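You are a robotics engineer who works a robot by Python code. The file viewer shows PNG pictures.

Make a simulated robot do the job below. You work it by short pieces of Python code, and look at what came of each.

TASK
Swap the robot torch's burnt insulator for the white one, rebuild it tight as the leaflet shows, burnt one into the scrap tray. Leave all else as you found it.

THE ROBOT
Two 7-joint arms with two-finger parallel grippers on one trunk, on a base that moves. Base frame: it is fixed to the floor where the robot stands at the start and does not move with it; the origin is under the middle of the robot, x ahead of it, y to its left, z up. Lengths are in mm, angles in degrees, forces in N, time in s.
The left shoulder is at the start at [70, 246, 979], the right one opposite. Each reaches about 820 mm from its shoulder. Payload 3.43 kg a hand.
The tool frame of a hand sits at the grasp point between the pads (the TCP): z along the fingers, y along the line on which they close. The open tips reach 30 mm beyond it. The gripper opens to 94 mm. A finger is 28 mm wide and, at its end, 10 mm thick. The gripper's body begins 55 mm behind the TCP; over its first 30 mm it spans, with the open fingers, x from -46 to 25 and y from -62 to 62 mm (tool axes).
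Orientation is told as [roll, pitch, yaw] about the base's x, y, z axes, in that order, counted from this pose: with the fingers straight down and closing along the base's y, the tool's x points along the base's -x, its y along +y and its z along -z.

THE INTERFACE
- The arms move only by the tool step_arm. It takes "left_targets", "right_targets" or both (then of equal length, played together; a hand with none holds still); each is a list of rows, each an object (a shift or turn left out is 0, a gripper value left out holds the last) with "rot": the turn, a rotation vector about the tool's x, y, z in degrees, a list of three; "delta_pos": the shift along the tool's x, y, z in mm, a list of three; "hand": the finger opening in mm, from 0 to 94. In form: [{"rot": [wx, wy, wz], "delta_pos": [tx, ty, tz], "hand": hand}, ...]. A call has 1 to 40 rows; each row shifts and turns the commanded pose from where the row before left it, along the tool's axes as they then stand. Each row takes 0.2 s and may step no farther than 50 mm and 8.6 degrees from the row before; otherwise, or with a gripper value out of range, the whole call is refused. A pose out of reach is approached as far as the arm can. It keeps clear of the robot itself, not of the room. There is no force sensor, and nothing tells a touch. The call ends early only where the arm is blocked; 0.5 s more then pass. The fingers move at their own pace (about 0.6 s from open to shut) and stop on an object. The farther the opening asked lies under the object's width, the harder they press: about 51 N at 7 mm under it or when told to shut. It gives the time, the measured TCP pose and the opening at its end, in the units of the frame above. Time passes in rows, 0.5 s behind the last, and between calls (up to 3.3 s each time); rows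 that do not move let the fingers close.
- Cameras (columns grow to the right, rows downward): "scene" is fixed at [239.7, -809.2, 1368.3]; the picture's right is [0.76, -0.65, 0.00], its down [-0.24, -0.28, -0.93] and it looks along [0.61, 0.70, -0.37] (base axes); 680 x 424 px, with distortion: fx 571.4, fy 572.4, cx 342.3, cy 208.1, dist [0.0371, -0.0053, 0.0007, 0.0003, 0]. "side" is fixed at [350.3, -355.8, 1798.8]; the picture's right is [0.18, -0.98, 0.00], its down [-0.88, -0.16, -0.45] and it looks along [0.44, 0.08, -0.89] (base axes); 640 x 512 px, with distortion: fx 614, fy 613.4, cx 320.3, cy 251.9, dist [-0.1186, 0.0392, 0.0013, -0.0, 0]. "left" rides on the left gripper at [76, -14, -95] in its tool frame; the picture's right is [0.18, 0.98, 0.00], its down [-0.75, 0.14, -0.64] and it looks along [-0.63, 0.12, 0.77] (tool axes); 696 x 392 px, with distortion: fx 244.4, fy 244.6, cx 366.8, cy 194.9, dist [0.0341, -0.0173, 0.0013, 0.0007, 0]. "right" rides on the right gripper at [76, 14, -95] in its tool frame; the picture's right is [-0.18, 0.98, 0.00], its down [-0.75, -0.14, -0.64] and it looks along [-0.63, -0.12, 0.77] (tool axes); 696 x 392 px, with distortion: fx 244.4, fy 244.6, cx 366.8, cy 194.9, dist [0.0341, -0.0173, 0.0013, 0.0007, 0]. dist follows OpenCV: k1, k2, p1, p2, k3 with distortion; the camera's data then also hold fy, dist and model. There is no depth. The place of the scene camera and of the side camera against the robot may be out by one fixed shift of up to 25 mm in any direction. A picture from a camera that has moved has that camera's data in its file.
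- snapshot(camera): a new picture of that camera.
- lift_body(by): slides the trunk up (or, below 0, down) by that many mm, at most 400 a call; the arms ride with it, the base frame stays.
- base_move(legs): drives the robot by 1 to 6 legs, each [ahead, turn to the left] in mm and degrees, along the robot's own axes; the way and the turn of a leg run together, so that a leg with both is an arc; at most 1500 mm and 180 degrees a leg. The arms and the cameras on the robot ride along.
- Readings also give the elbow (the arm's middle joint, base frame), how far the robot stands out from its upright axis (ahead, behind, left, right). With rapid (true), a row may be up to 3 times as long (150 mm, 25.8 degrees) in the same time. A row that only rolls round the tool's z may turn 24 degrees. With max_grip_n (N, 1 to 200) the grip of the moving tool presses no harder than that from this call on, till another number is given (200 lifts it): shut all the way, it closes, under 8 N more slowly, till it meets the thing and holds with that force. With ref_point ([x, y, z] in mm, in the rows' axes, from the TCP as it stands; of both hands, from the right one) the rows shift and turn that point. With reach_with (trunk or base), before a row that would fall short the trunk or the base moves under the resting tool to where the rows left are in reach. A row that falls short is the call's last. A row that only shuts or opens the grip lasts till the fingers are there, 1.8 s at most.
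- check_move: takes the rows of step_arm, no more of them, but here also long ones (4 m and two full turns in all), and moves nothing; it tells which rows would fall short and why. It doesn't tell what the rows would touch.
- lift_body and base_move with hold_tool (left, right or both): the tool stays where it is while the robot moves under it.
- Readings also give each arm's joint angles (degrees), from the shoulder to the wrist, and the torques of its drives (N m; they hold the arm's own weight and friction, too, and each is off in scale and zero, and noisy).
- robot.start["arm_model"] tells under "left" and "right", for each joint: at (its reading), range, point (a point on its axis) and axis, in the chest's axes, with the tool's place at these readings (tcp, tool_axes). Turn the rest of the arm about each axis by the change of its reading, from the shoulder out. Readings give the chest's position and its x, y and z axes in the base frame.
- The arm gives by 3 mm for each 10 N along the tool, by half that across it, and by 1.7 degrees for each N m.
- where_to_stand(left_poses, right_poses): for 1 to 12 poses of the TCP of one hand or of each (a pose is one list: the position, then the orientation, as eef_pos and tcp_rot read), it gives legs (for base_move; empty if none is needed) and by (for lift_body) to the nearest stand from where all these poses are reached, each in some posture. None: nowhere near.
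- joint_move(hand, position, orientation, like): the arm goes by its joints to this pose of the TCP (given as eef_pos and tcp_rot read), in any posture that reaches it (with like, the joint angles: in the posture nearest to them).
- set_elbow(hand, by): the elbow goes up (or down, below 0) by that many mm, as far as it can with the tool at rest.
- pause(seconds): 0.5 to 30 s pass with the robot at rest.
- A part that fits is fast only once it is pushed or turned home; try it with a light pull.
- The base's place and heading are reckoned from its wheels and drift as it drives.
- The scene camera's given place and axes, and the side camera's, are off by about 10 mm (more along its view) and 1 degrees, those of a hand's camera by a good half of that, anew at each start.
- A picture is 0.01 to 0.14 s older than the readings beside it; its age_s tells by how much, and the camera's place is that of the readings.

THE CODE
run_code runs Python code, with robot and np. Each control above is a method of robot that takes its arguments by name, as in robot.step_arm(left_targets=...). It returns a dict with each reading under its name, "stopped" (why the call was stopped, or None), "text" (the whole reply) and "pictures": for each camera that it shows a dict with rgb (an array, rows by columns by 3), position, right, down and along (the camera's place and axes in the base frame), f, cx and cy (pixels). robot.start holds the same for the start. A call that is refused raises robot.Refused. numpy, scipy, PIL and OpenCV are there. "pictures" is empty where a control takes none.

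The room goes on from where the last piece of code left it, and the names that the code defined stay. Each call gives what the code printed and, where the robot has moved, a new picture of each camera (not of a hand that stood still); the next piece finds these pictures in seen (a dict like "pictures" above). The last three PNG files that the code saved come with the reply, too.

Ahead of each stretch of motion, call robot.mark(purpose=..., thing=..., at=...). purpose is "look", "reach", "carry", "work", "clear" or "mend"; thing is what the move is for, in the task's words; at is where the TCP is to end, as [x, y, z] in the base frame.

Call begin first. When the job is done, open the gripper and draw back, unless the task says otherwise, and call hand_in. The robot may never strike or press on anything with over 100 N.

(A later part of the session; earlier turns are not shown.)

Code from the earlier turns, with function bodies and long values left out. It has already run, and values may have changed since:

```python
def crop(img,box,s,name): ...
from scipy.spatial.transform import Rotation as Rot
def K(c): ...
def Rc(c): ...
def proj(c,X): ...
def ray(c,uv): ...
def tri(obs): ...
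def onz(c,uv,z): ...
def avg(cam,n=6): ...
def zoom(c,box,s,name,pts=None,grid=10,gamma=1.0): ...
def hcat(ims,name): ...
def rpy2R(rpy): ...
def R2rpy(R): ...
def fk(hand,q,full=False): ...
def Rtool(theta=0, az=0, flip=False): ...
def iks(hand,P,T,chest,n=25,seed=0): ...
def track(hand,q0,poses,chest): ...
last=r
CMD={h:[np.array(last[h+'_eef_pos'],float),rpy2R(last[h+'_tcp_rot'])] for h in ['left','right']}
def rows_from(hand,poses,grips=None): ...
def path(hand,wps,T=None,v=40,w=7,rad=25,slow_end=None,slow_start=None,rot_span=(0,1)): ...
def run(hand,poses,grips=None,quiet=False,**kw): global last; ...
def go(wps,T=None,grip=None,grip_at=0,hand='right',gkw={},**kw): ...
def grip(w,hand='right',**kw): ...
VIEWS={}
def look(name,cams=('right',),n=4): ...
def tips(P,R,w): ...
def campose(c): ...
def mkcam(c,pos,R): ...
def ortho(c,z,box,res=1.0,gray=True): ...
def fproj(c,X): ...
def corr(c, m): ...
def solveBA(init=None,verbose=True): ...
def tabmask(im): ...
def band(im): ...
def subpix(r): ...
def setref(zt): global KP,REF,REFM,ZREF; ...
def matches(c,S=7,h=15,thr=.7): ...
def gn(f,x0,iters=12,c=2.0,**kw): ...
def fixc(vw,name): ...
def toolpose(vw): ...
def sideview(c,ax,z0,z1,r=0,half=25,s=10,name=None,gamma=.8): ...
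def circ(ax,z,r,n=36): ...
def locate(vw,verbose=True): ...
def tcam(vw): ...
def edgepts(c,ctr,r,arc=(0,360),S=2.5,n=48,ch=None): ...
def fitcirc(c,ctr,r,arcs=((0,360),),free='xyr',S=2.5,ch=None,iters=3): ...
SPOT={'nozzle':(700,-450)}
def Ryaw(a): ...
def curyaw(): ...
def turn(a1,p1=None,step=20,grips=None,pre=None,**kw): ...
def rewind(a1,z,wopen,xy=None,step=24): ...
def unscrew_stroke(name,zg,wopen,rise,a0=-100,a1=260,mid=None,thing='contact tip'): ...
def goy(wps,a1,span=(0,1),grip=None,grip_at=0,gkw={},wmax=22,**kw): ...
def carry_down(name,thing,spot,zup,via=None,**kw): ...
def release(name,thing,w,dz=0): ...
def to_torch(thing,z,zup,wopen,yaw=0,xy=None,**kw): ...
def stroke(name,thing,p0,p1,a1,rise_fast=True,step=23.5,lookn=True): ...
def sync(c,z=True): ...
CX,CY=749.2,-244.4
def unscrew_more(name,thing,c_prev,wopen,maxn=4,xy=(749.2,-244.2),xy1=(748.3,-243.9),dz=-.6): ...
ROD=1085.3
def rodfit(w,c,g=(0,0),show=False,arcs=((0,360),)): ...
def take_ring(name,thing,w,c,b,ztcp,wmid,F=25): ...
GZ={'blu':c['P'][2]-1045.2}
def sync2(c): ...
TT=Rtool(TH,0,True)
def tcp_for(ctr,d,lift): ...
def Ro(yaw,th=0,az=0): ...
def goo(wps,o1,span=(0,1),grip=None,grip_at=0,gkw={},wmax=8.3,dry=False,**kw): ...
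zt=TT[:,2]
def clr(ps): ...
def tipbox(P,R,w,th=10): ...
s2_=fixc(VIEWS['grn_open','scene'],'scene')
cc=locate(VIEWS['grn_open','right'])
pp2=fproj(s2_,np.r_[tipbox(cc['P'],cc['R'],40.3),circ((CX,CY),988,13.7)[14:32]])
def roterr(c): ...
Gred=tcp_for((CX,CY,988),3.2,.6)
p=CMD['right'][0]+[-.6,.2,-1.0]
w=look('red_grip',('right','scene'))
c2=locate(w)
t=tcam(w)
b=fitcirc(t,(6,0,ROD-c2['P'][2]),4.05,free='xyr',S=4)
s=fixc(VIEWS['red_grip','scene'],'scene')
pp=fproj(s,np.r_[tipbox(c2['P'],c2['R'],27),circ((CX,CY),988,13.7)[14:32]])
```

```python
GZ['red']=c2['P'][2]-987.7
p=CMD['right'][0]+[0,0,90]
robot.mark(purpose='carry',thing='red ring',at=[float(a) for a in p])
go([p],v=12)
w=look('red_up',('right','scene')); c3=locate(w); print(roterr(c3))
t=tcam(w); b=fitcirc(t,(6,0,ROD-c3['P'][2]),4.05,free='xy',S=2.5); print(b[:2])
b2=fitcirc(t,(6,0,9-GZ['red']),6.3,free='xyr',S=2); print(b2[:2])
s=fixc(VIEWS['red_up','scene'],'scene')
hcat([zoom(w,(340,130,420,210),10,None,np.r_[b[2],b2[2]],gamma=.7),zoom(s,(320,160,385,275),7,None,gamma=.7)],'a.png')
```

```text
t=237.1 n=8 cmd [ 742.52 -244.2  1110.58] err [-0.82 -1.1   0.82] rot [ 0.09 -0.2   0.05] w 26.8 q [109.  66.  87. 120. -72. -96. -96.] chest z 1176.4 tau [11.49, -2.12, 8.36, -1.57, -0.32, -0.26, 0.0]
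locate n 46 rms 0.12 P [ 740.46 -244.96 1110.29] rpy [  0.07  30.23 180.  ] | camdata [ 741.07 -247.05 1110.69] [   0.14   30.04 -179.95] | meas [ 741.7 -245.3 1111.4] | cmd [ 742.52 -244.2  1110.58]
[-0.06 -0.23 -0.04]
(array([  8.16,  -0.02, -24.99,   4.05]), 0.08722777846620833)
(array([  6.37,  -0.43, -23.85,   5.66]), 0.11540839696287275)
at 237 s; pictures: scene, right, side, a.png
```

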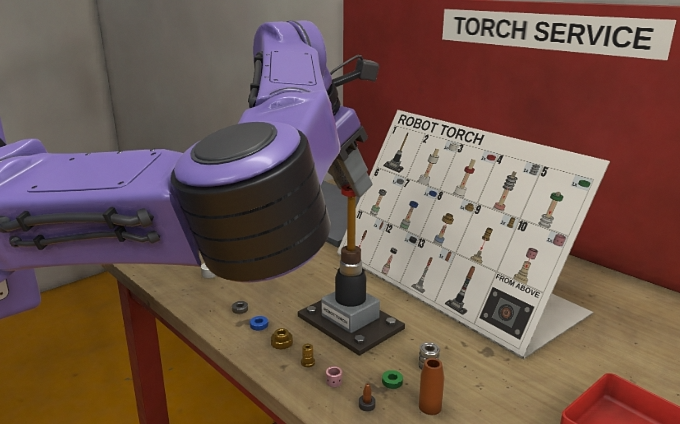

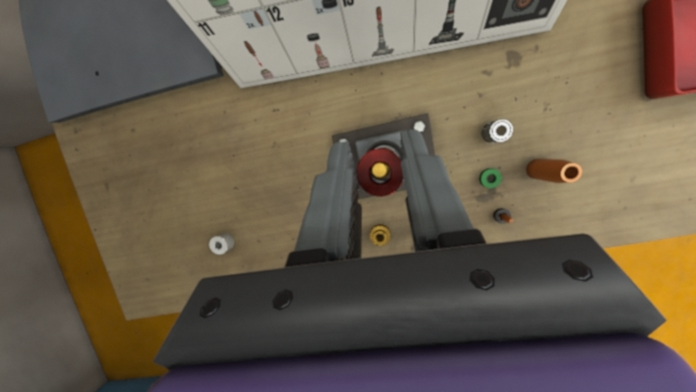

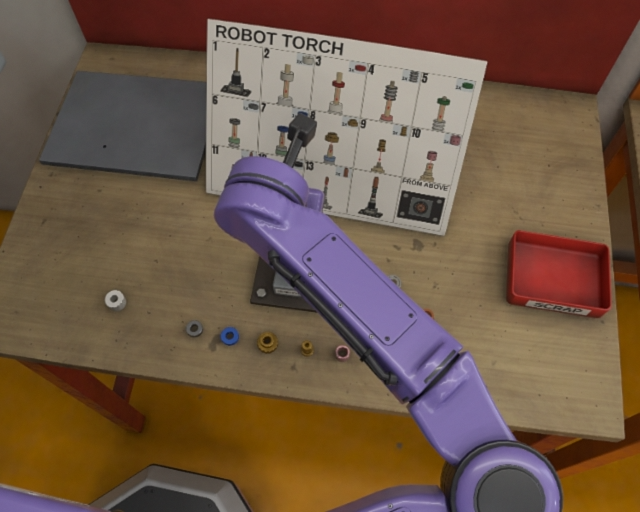

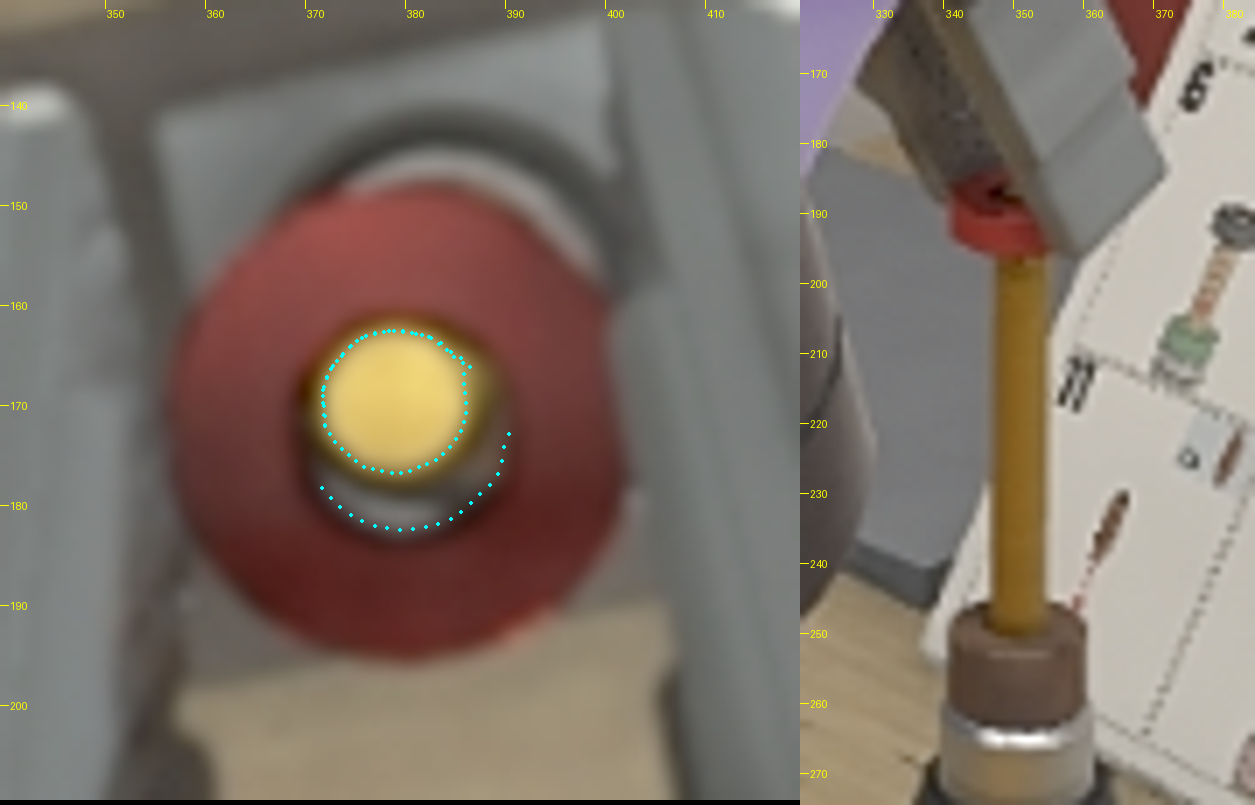

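```python
sync(c3)
SPOT['red']=(702,-95,892.6)
robot.mark(purpose='carry',thing='red ring',at=list(SPOT['red']))
P0=CMD['right'][0]
go([P0+[1,0,32],(702,-95,1125),(702,-95,895.5)],rad=[12,90],slow_start=(14,9),slow_end=(10,7),v=45)
v=look('red_over',('right','scene','side')); c=locate(v); t=tcam(v); print(roterr(c))
b2=fitcirc(t,(6.3,-.3,9-GZ['red']),13.7,arcs=((-50,50),(130,230)),free='xyr',S=2); print(b2[:2])
s=fixc(VIEWS['red_over','scene'],'scene')
hcat([zoom(v,(340,130,420,210),10,None,b2[2],gamma=.7),sideview(s,c['P'][:2]+[6,0],845,905,0,half=30,s=13),sideview(s,np.array([CX,CY]),950,1010,14,s=13)],'a.png')
```

```text
sync [-2.06 -0.76 -0.29]
t=240.4 n=14 cmd [702.  -95.  895.5] err [ 3.8 -1.5  1.8] rot [ 0.17 -0.2   0.1 ] w 26.8 q [  90.   39.   70.  119. -107.  -84.  -64.] chest z 1175.2 tau [12.25, 0.86, 7.61, 0.94, -0.56, -0.26, -0.04]
locate n 13 rms 0.16 P [704.05 -95.95 896.85] rpy [  -0.05   30.17 -179.98] | camdata [705.61 -97.08 897.58] [   0.04   30.11 -179.97] | meas [705.8 -96.5 897.3] | cmd [702.  -95.  895.5]
[ 0.04 -0.17  0.04]
(array([  6.68,  -0.22, -23.85,  13.77]), 0.17584873026192227)
at 240 s; pictures: scene, right, side
```

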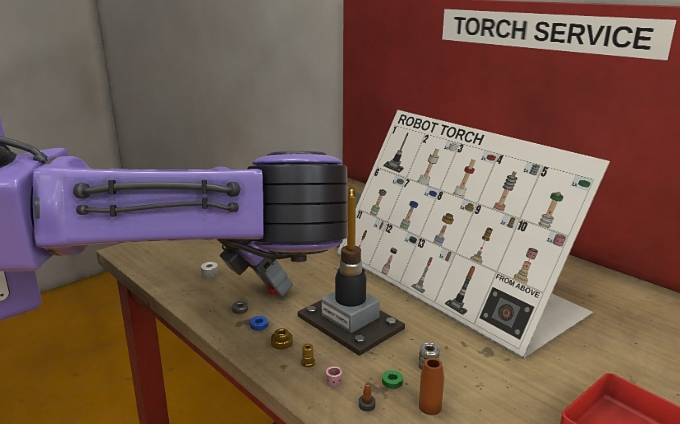

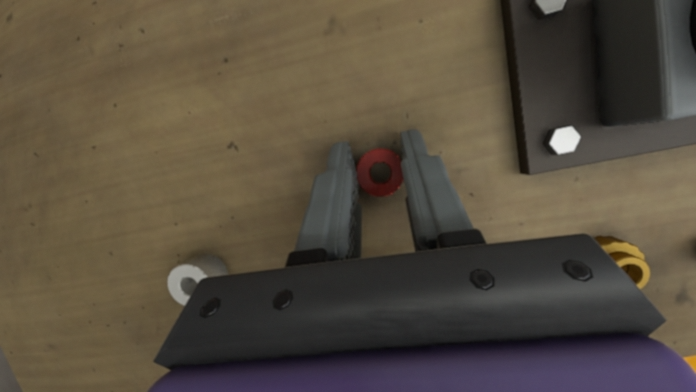

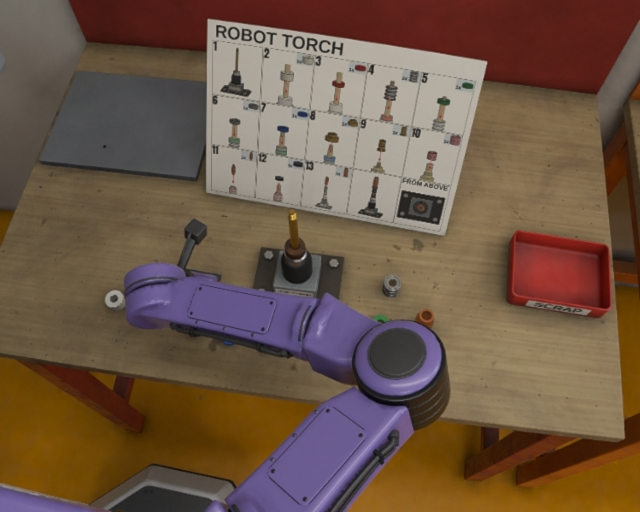

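```python
go([CMD['right'][0]-[0,0,4.3]],v=3)
v=look('red_down',('right','scene')); c=locate(v); t=tcam(v)
b2=fitcirc(t,(6.3,-.3,9-GZ['red']),13.7,arcs=((-50,50),(130,230)),free='xyr',S=2); print(b2[:2])
s=fixc(VIEWS['red_down','scene'],'scene')
hcat([zoom(v,(340,130,420,210),8,None,b2[2],gamma=.7),sideview(s,c['P'][:2]+[6,0],845,905,0,half=30,s=11),sideview(s,np.array([CX,CY]),950,1010,14,s=11)],'a.png')
```

```text
t=241.0 n=2 cmd [702.  -95.  891.2] err [ 4.5 -0.7  3.3] rot [ 0.09 -0.2   0.05] w 26.8 q [  90.   39.   70.  119. -108.  -84.  -63.] chest z 1175.2 tau [12.31, -0.2, 7.0, 1.67, -0.33, -0.24, 0.02]
locate n 11 rms 0.19 P [704.11 -96.17 893.  ] rpy [   0.08   30.29 -179.93] | camdata [704.84 -96.97 892.63] [   0.26   30.12 -179.89] | meas [706.5 -95.7 894.5] | cmd [702.  -95.  891.2]
(array([  6.62,  -0.1 , -23.85,  13.72]), 0.27827161192460537)
at 241 s; pictures: scene, right, side, a.png
```

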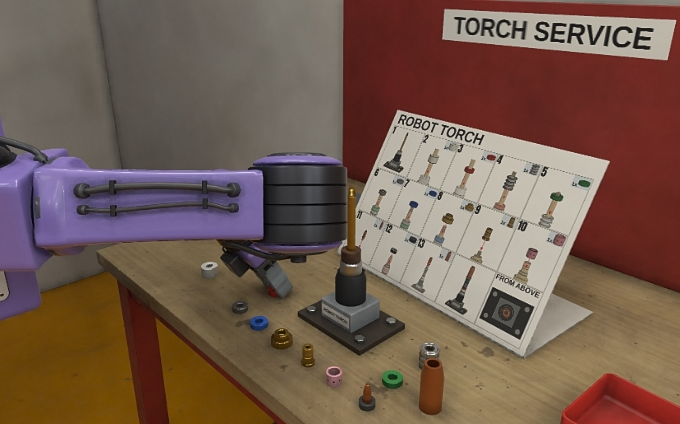

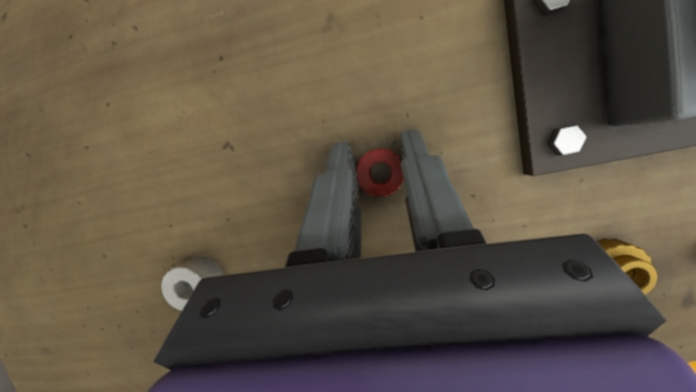

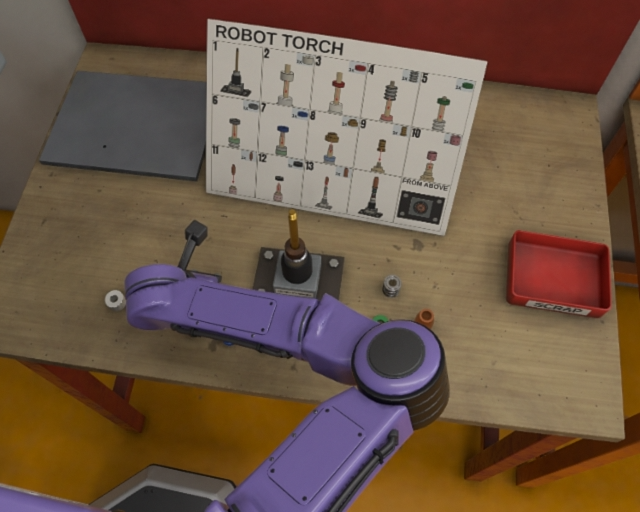

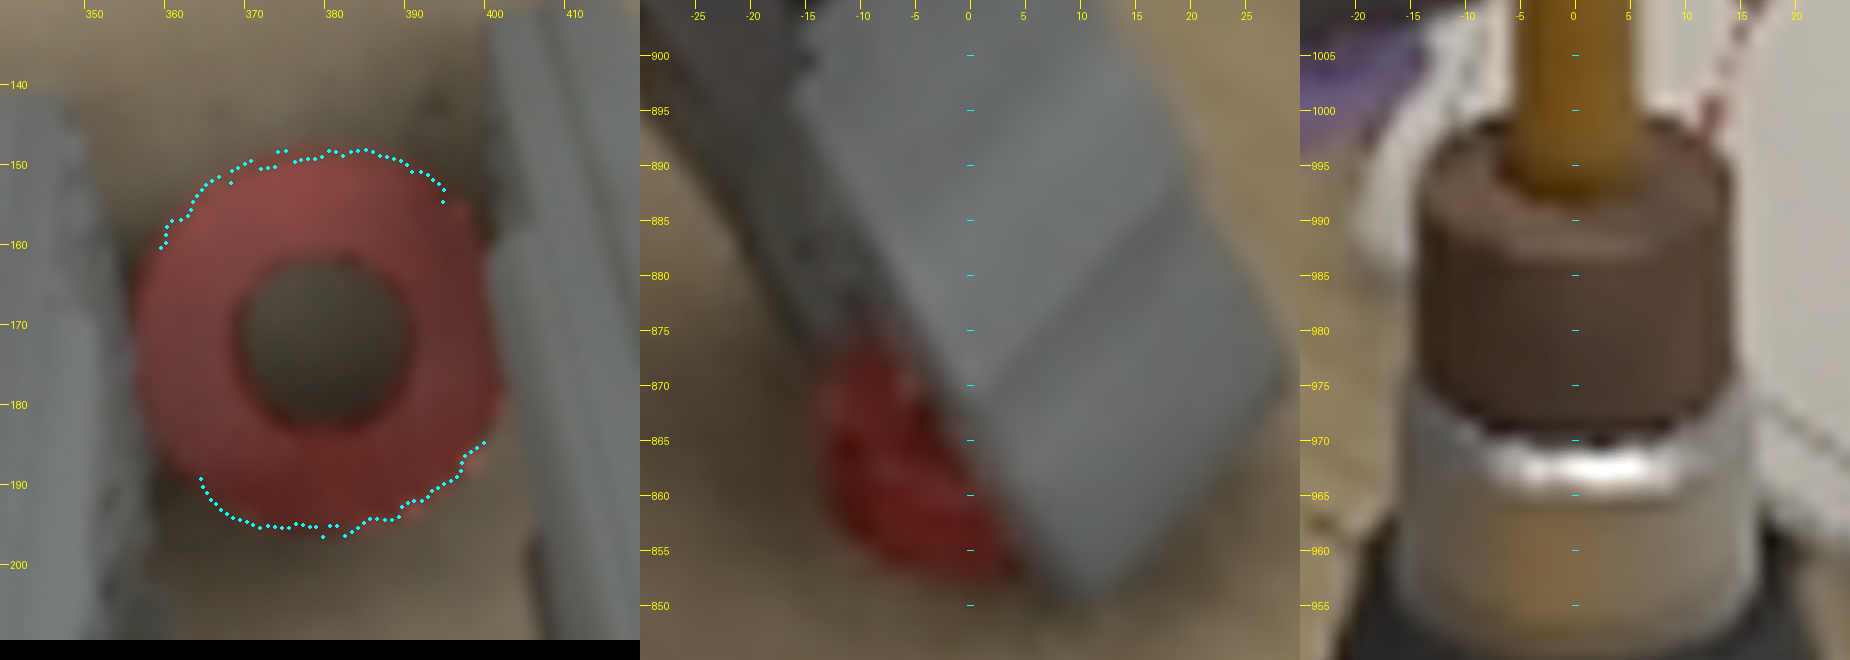

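```python
c=release('red','red ring',38,.3); sync(c); t=tcam(VIEWS['red_rel','right'])
b2=fitcirc(t,(6.3,-.3,9-GZ['red']),13.7,free='xyr',S=2); print(b2[:2])
Gb=tcp_for((CX,CY,970),5,2.5)
robot.mark(purpose='reach',thing='burnt insulator',at=[float(a) for a in Gb])
P0=CMD['right'][0]
go([P0+[-5,0,120],Gb-105*zt+[0,25,0],Gb-70*zt,Gb],rad=[70,30,25],slow_start=(15,14),slow_end=(45,13),v=45,grip=42,grip_at=.3)
w=look('bur_open',('right','scene')); c2=locate(w); print(roterr(c2))
t=tcam(w); b=fitcirc(t,(CX-Gb[0],0,988-c2['P'][2]),14.5,arcs=((-100,100),),free='xy',S=3); print(b[:2],'want',CX-Gb[0])
s=fixc(VIEWS['bur_open','scene'],'scene')
pp=fproj(s,np.r_[tipbox(c2['P'],c2['R'],42),circ((CX,CY),970,14.5)[14:32]])
hcat([zoom(w,(290,90,470,290),5,None,b[2],gamma=.7),zoom(s,(320,215,385,285),13,None,pp,gamma=.7)],'a.png')
```

```text
t=241.8 n=2 cmd [702.  -95.  891.5] err [ 2.  -1.5  1.7] rot [ 0.09 -0.3   0.05] w 37.9 q [  90.   38.   70.  119. -108.  -84.  -63.] chest z 1175.2 tau [12.63, 0.39, 7.72, 0.85, -0.44, -0.37, 0.0]
locate n 11 rms 0.38 P [703.2  -96.09 892.18] rpy [   0.24   30.41 -179.89] | camdata [703.97 -97.24 893.23] [   0.25   30.13 -179.91] | meas [704.  -96.5 893.2] | cmd [702.  -95.  891.5]
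sync [ 1.2  -1.09  0.68]
(array([  6.66,  -0.29, -23.85,  13.67]), 0.18578917560629904)
t=245.2 n=14 cmd [ 741.32 -244.4  1005.48] err [ 2.98 -0.2   1.12] rot [ 0.17 -0.1   0.  ] w 42.0 q [ 99.  67.  79. 122. -91. -82. -95.] chest z 1177.2 tau [10.6, -0.99, 8.1, -0.05, -0.48, -0.02, -0.03]
locate n 36 rms 0.13 P [ 741.81 -243.72 1005.73] rpy [   0.04   30.2  -179.97] | camdata [ 743.56 -244.96 1005.62] [  -0.08   30.09 -179.99] | meas [ 744.3 -244.6 1006.6] | cmd [ 741.32 -244.4  1005.48]
[-0.03 -0.2   0.01]
(array([  8.62,  -0.55, -17.73,  14.5 ]), 0.45415587820099645) want 7.8756443470178965
at 245 s; pictures: scene, right, side, a.png
```

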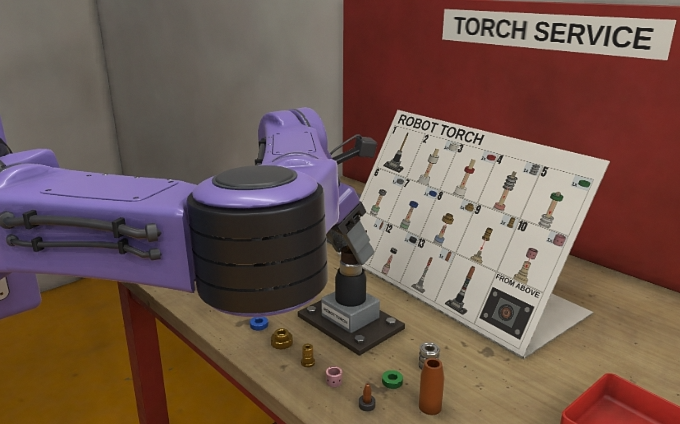

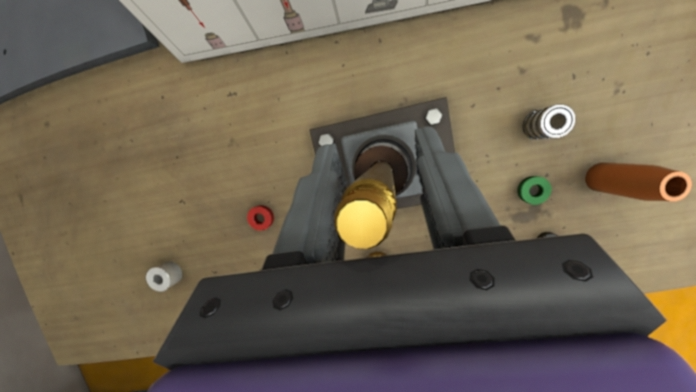

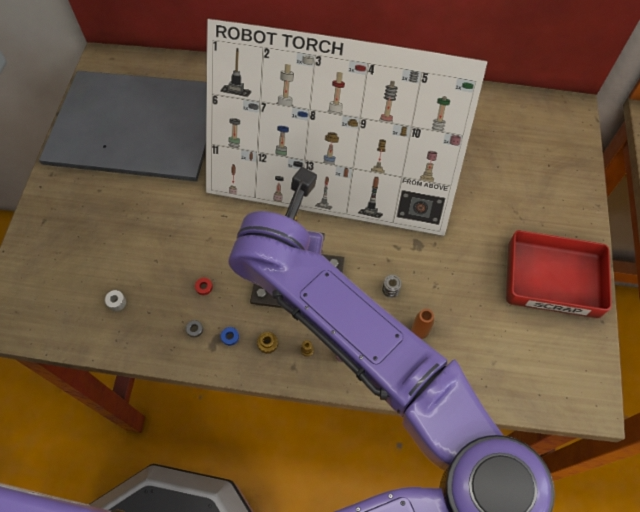

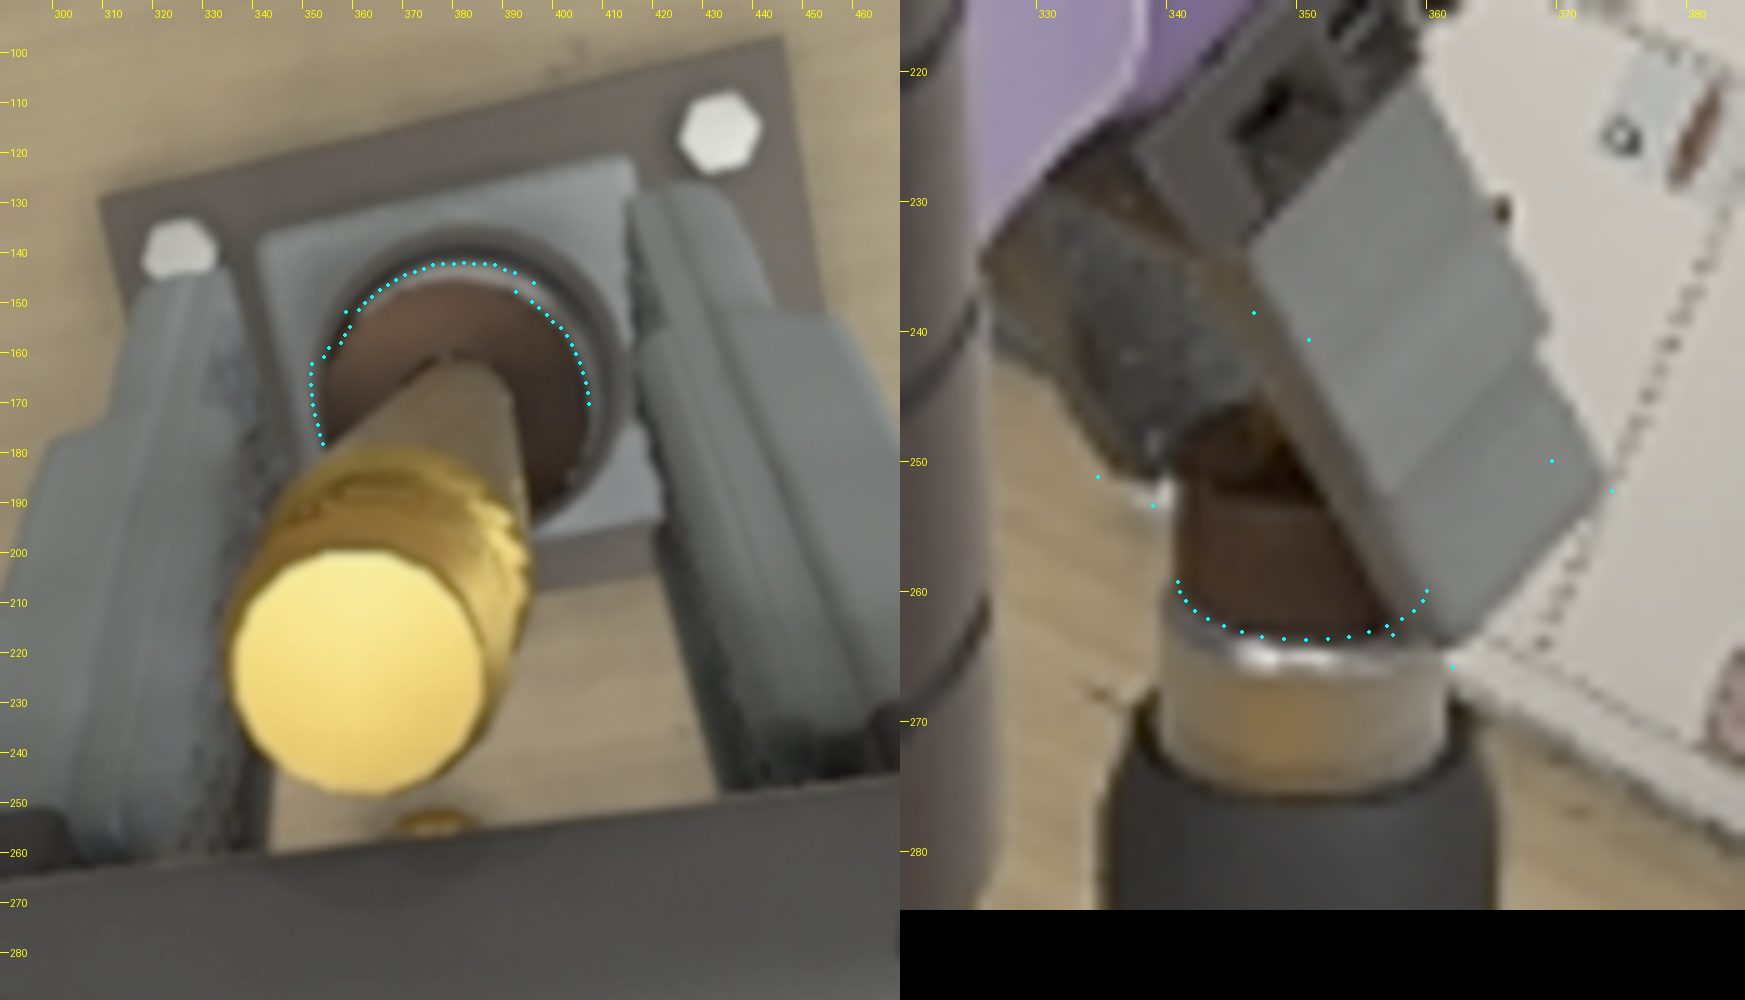

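```python
g=onz(t,(360.8,224),ROD-c2['P'][2]); b=fitcirc(t,g,4.05,free='xyr',S=3); print(b[:2])
CMD['right'][0]=c2['P'].copy()
p=CMD['right'][0]+[0,b[0][1]+.1,0]
run('right',[(p,TT)]*2,[35,0],max_grip_n=30)
w=look('bur_grip',('right','scene','side')); c2=locate(w); t=tcam(w)
b=fitcirc(t,b[0][:3]*[1,0,1],4.05,free='xyr',S=5); print(b[:2])
GZ['bur']=c2['P'][2]-969.7
sd2=fixc(VIEWS['bur_grip','side'],'side'); h=locate(VIEWS['v3','right'],False)
hcat([zoom(sd2,(495,220,625,330),7,None),zoom(h,(30,120,200,230),6,None)],'a.png')
```

```text
(array([ 6.86, -1.32, 79.57,  4.04]), 0.017431512277570782)
t=246.4 n=2 cmd [ 741.81 -244.95 1005.73] err [ 2.89  0.15 -0.13] rot [ 0.26 -0.    0.05] w 29.0 q [ 99.  67.  79. 122. -90. -82. -96.] chest z 1177.2 tau [11.53, -0.16, 8.68, -0.17, -0.33, -0.19, -0.05]
locate n 37 rms 0.15 P [ 742.11 -244.27 1005.3 ] rpy [   0.03   30.19 -179.96] | camdata [ 742.09 -246.42 1006.48] [   0.22   30.01 -179.82] | meas [ 744.7 -244.8 1005.6] | cmd [ 741.81 -244.95 1005.73]
(array([ 6.42, -0.61, 79.57,  4.1 ]), 0.01921911342948812)
at 246 s; pictures: scene, right, side, a.png
```

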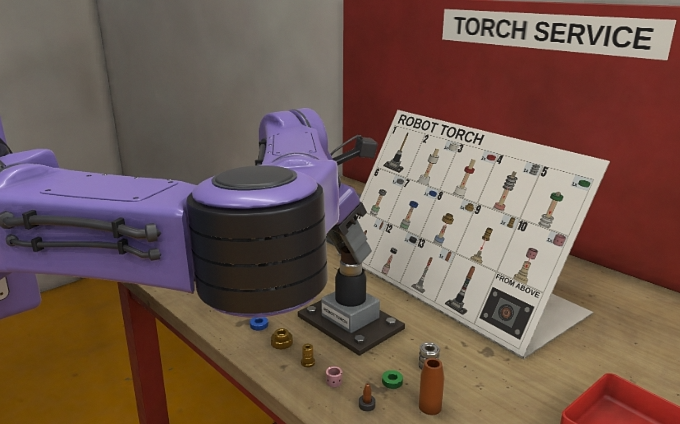

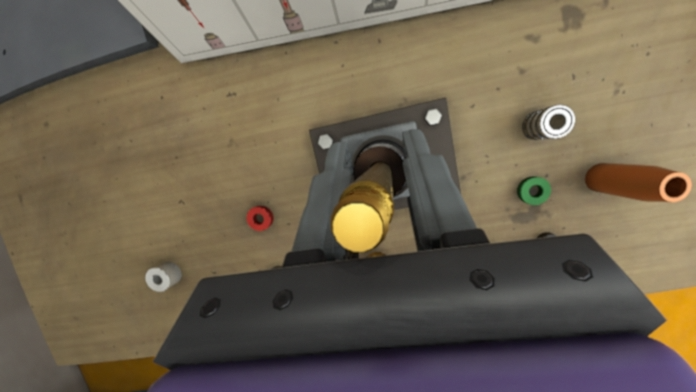

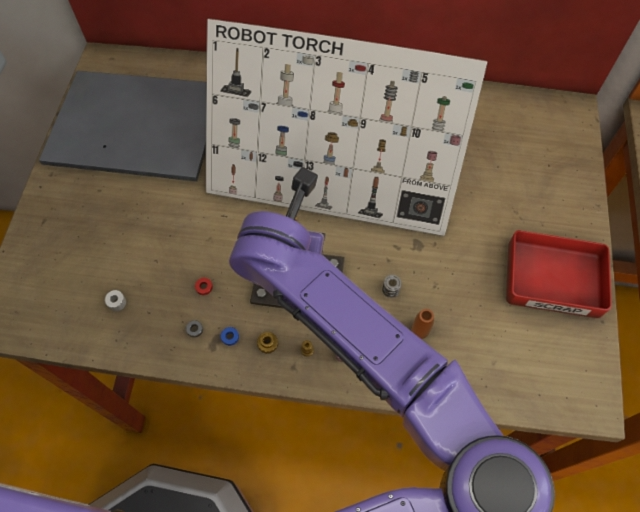

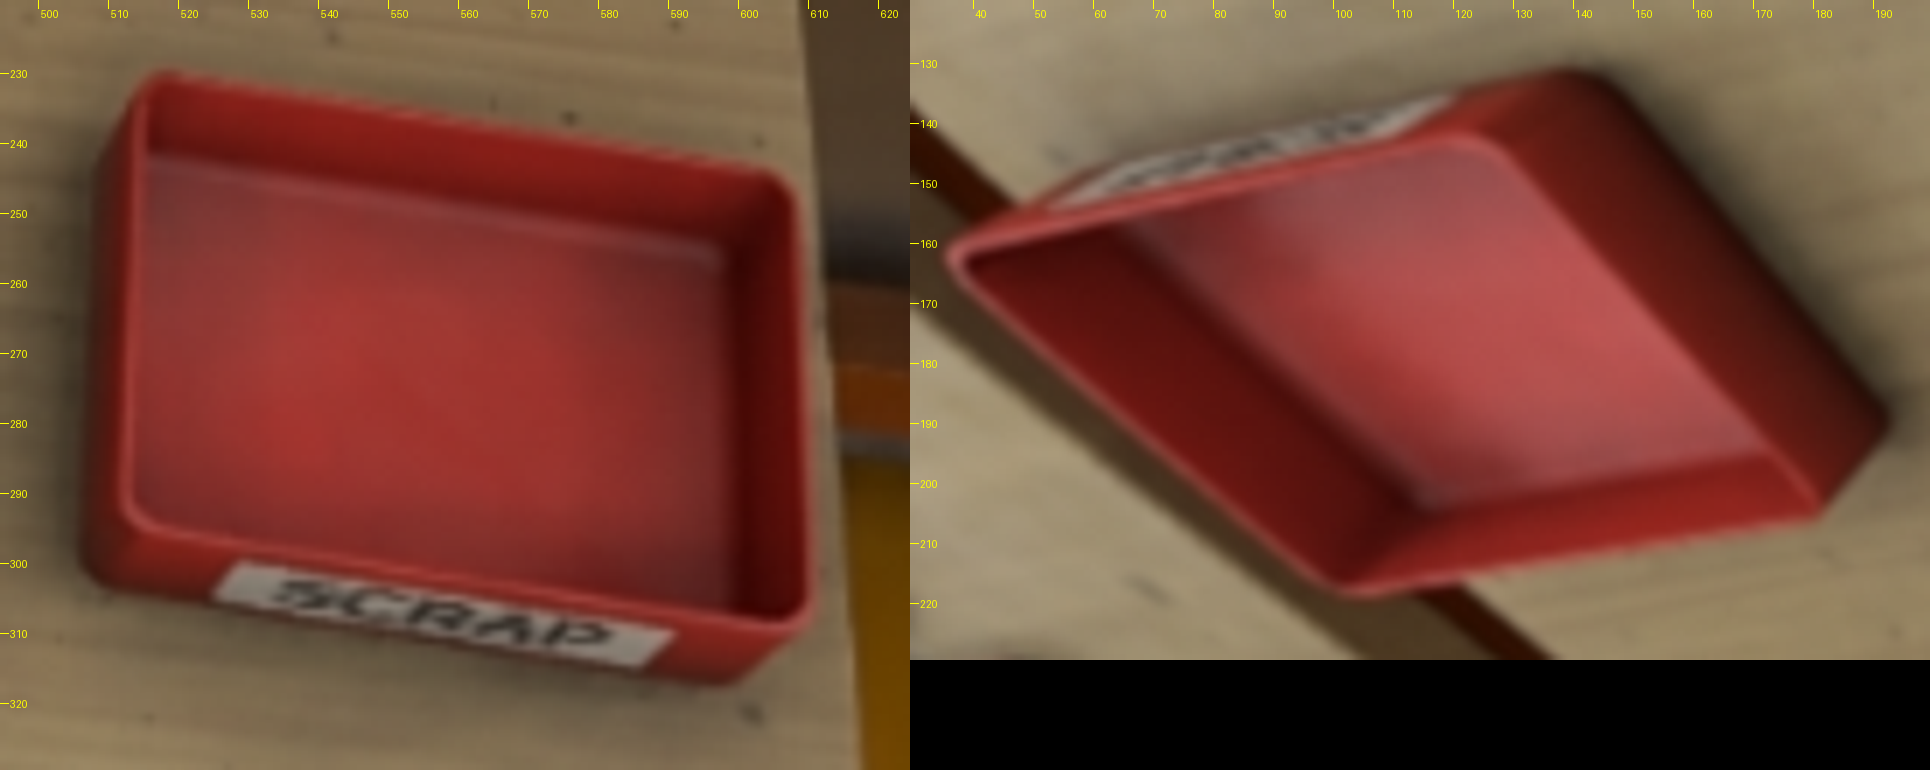

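```python
rim=np.array([tri([(sd2,a),(h,b_)])[0] for a,b_ in [((512,294.5),(126,142)),((610,309.5),(36,161.5)),((607.5,245),(100,219)),((514.5,230),(182,205.5))]]); print(rim, rim.mean(0))
AZ=-35
TA=Ro(180,30,AZ); off=Rot.from_euler('z',AZ,degrees=True).as_matrix()@np.array([7.0,0,0])
tgt=np.array([826,-668,0.]); Pt=tgt-off+[0,0,859.9+3+GZ['bur']+4]; print(Pt)
P0=CMD['right'][0]
wps=[P0+[2.0,0,100],P0+[2.0,0,140],(Pt[0]-30,Pt[1]+60,1080),Pt+[-8,5,70],Pt]
kw=dict(span=(.25,.8),rad=[5,14,110,40],slow_start=(115,13),slow_end=(15,8),v=45)
ps=goo(wps,(180,30,AZ),dry=True,**kw); print(len(ps)); print(robot.check_move(right_targets=rows_from('right',ps))['text'])
for r in track('right',last['right_joint angles'],ps[::4]+[ps[-1]],np.array(last['chest position'])): print('  ',r[0].round(),round(r[1],3),round(r[2],2),r[3].round())
FP=np.array([[x,y,z] for x in(-16,16) for y in(-38,38) for z in(0,-45)]+[[x,y,30] for x in(-14,14) for y in(-30,30)]+[[-46,y,-55] for y in(-62,62)])
print(np.round(Pt+FP@TA.T))
```

```text
[[ 771.56 -583.89  897.96]
 [ 773.61 -740.63  897.2 ]
 [ 887.34 -737.33  901.77]
 [ 885.81 -581.58  901.77]] [ 829.58 -660.85  899.67]
[ 820.27 -663.98  902.5 ]
26
every row is in reach
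   [100.  67.  79. 123. -89. -84. -95.] 0.001 0.46 [ 433. -503. 1197.]
   [106.  67.  82. 122. -79. -90. -96.] 0.001 0.47 [ 432. -502. 1212.]
   [111.  65.  85. 119. -71. -96. -96.] 0.001 0.47 [ 434. -498. 1229.]
   [ 112.   75.   85.  113.  -70.  -97. -106.] 0.0 0.47 [ 393. -519. 1214.]
   [ 109.   81.   82.   95.  -77.  -91. -117.] 0.0 0.48 [ 365. -529. 1197.]
   [  99.   74.   76.   67.  -82.  -70. -128.] 0.001 0.37 [ 402. -518. 1186.]
   [  87.   67.   73.   54.  -79.  -54. -137.] 0.001 0.28 [ 435. -502. 1162.]
   [  86.   66.   73.   53.  -79.  -53. -138.] 0.0 0.27 [ 439. -500. 1159.]
[[ 831. -625.  894.]
 [ 812. -612.  933.]
 [ 787. -687.  894.]
 [ 769. -674.  933.]
 [ 853. -641.  910.]
 [ 835. -628.  949.]
 [ 810. -703.  910.]
 [ 791. -690.  949.]
 [ 840. -641.  870.]
 [ 805. -690.  870.]
 [ 860. -655.  884.]
 [ 825. -704.  884.]
 [ 801. -575.  927.]
 [ 730. -676.  927.]]
at 246 s; pictures: scene, side
```

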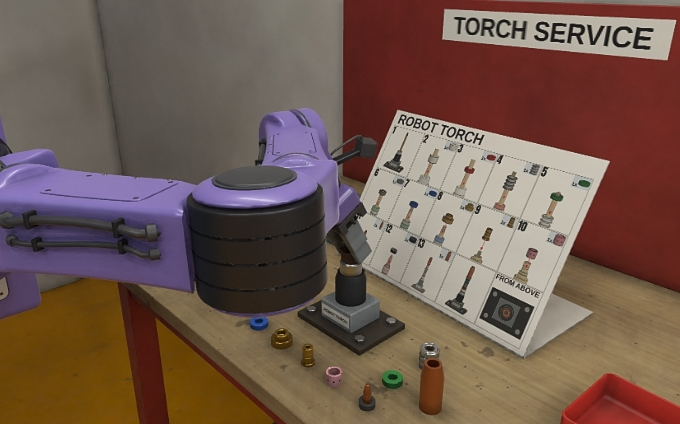

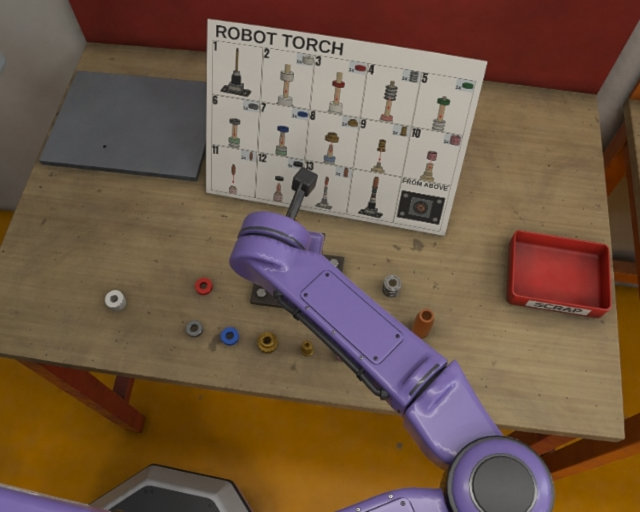

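```python
Pt=np.array([833,-660,0.])-off+[0,0,859.9+3+GZ['bur']+4]
robot.mark(purpose='carry',thing='burnt insulator',at=[float(a) for a in Pt])
go([P0+[.6,0,25]],v=8)
w=look('bur_up',('right','scene')); c3=locate(w); t=tcam(w)
b=fitcirc(t,(7,0,ROD-c3['P'][2]),4.05,free='xyr',S=4); print(b[:2])
hcat([zoom(w,(300,100,460,260),5,None,b[2],gamma=.7),zoom(VIEWS['bur_up','scene'],(320,200,385,285),9,None,gamma=.7)],'a.png')
```

```text
t=247.6 n=4 cmd [ 742.41 -244.95 1030.73] err [ 1.69 -0.05  0.97] rot [ 0.26 -0.    0.05] w 29.0 q [102.  67.  80. 122. -86. -85. -96.] chest z 1177.2 tau [11.74, -1.23, 8.68, -0.86, -0.5, -0.3, 0.0]
locate n 41 rms 0.22 P [ 742.39 -245.03 1029.98] rpy [   0.04   30.18 -179.93] | camdata [ 743.73 -247.42 1031.65] [   0.     29.93 -179.94] | meas [ 744.1 -245.  1031.7] | cmd [ 742.41 -244.95 1030.73]
(array([ 6.33,  0.08, 55.32,  4.07]), 0.04773184856798718)
at 248 s; pictures: scene, right, side, a.png
```

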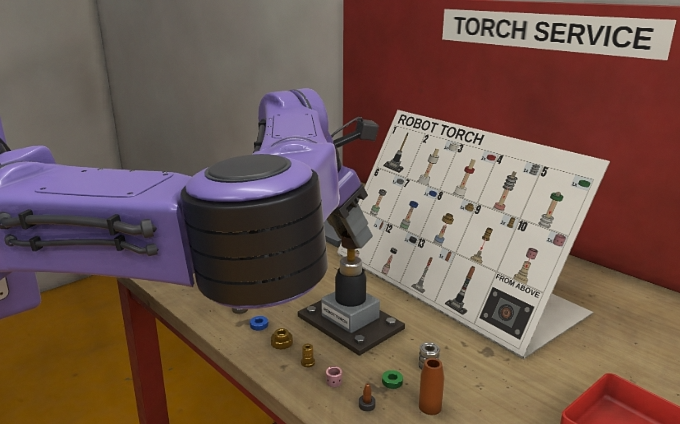

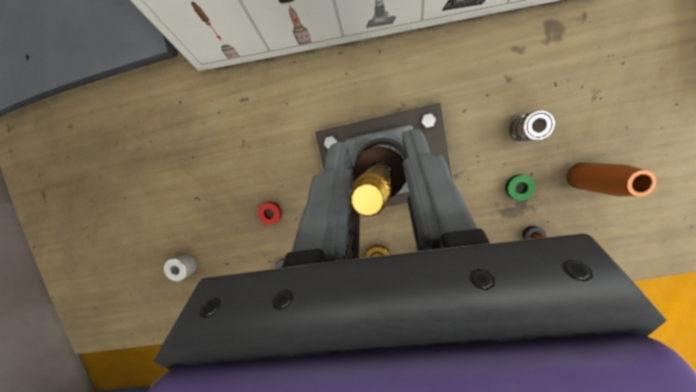

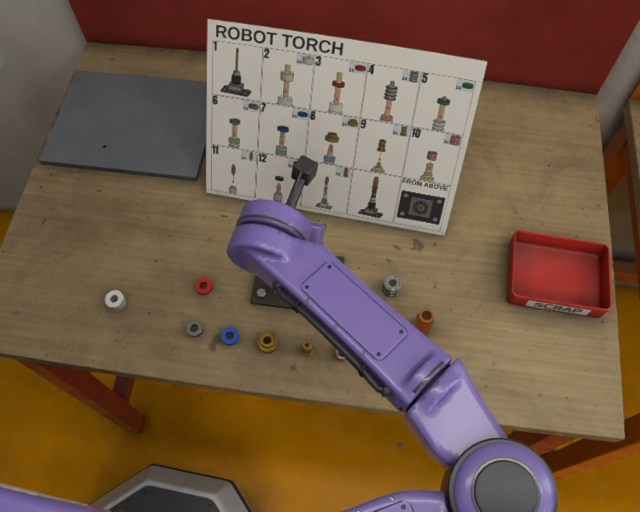

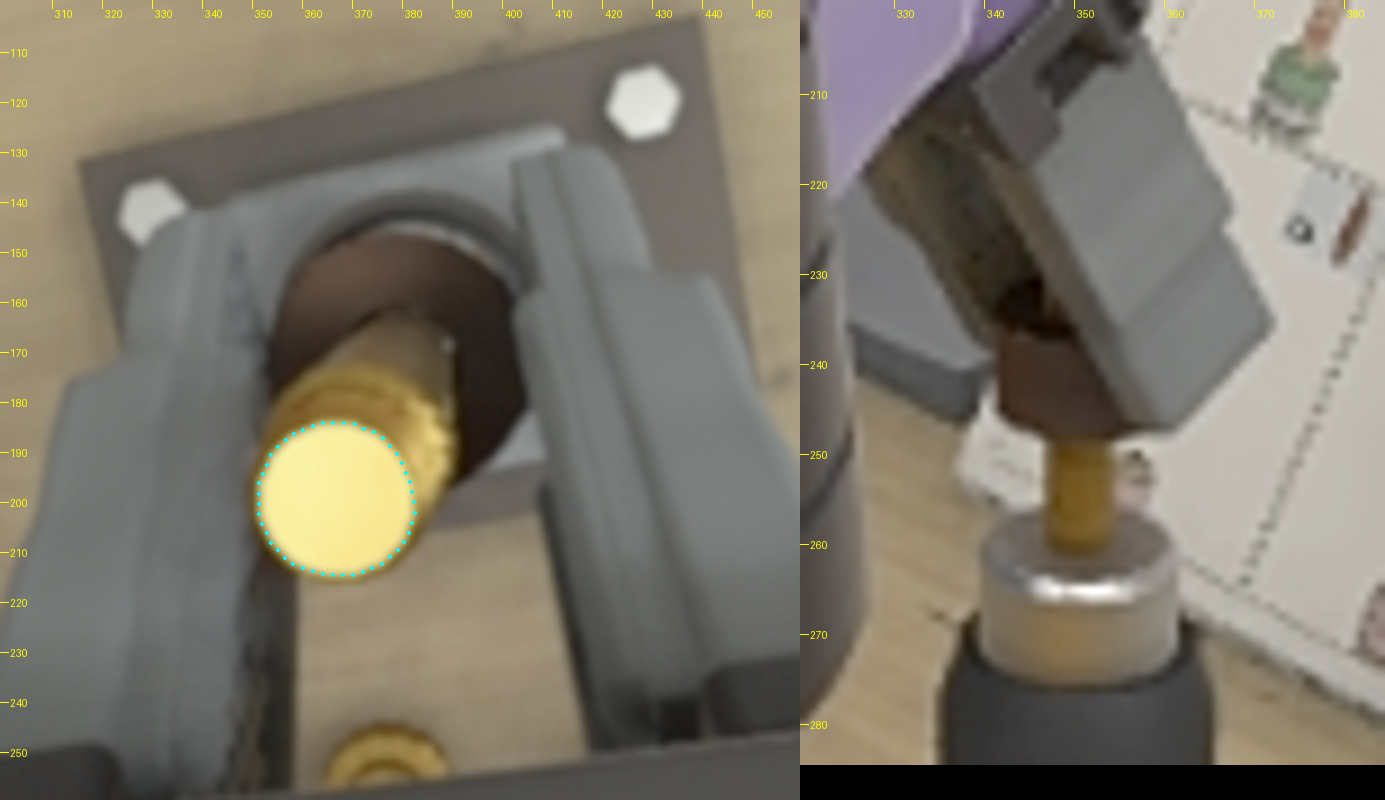

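```python
robot.mark(purpose='carry',thing='burnt insulator',at=[float(a) for a in Pt])
P0=CMD['right'][0]
wps=[P0+[1.0,0,75],P0+[1.0,0,118],(Pt[0]-30,Pt[1]+60,1080),Pt+[-6,4,70],Pt]
goo(wps,(180,30,AZ),span=(.22,.8),rad=[5,14,110,40],slow_start=(92,13),slow_end=(15,8),v=45)
v=look('bur_over',('right','scene','side')); c=locate(v)
zoom(v,(200,20,560,300),4,'a.png',gamma=.8)
```

```text
t=253.0 n=24 cmd [ 827.27 -655.98  902.5 ] err [ 2.93 -0.22 -0.2 ] rot [ 0.23 -0.28  0.1 ] w 29.0 q [  87.   64.   73.   51.  -78.  -53. -138.] chest z 1175.9 tau [13.04, 0.91, 6.31, -1.76, -0.09, 0.26, -0.04]
locate n 0 rms None P [ 829.13 -657.97  900.91] rpy [ -0.03  30.07 145.09] | camdata [ 829.13 -657.97  900.91] [ -0.03  30.07 145.09] | meas [ 830.2 -656.2  902.3] | cmd [ 827.27 -655.98  902.5 ]
at 253 s; pictures: scene, right, side, a.png
```

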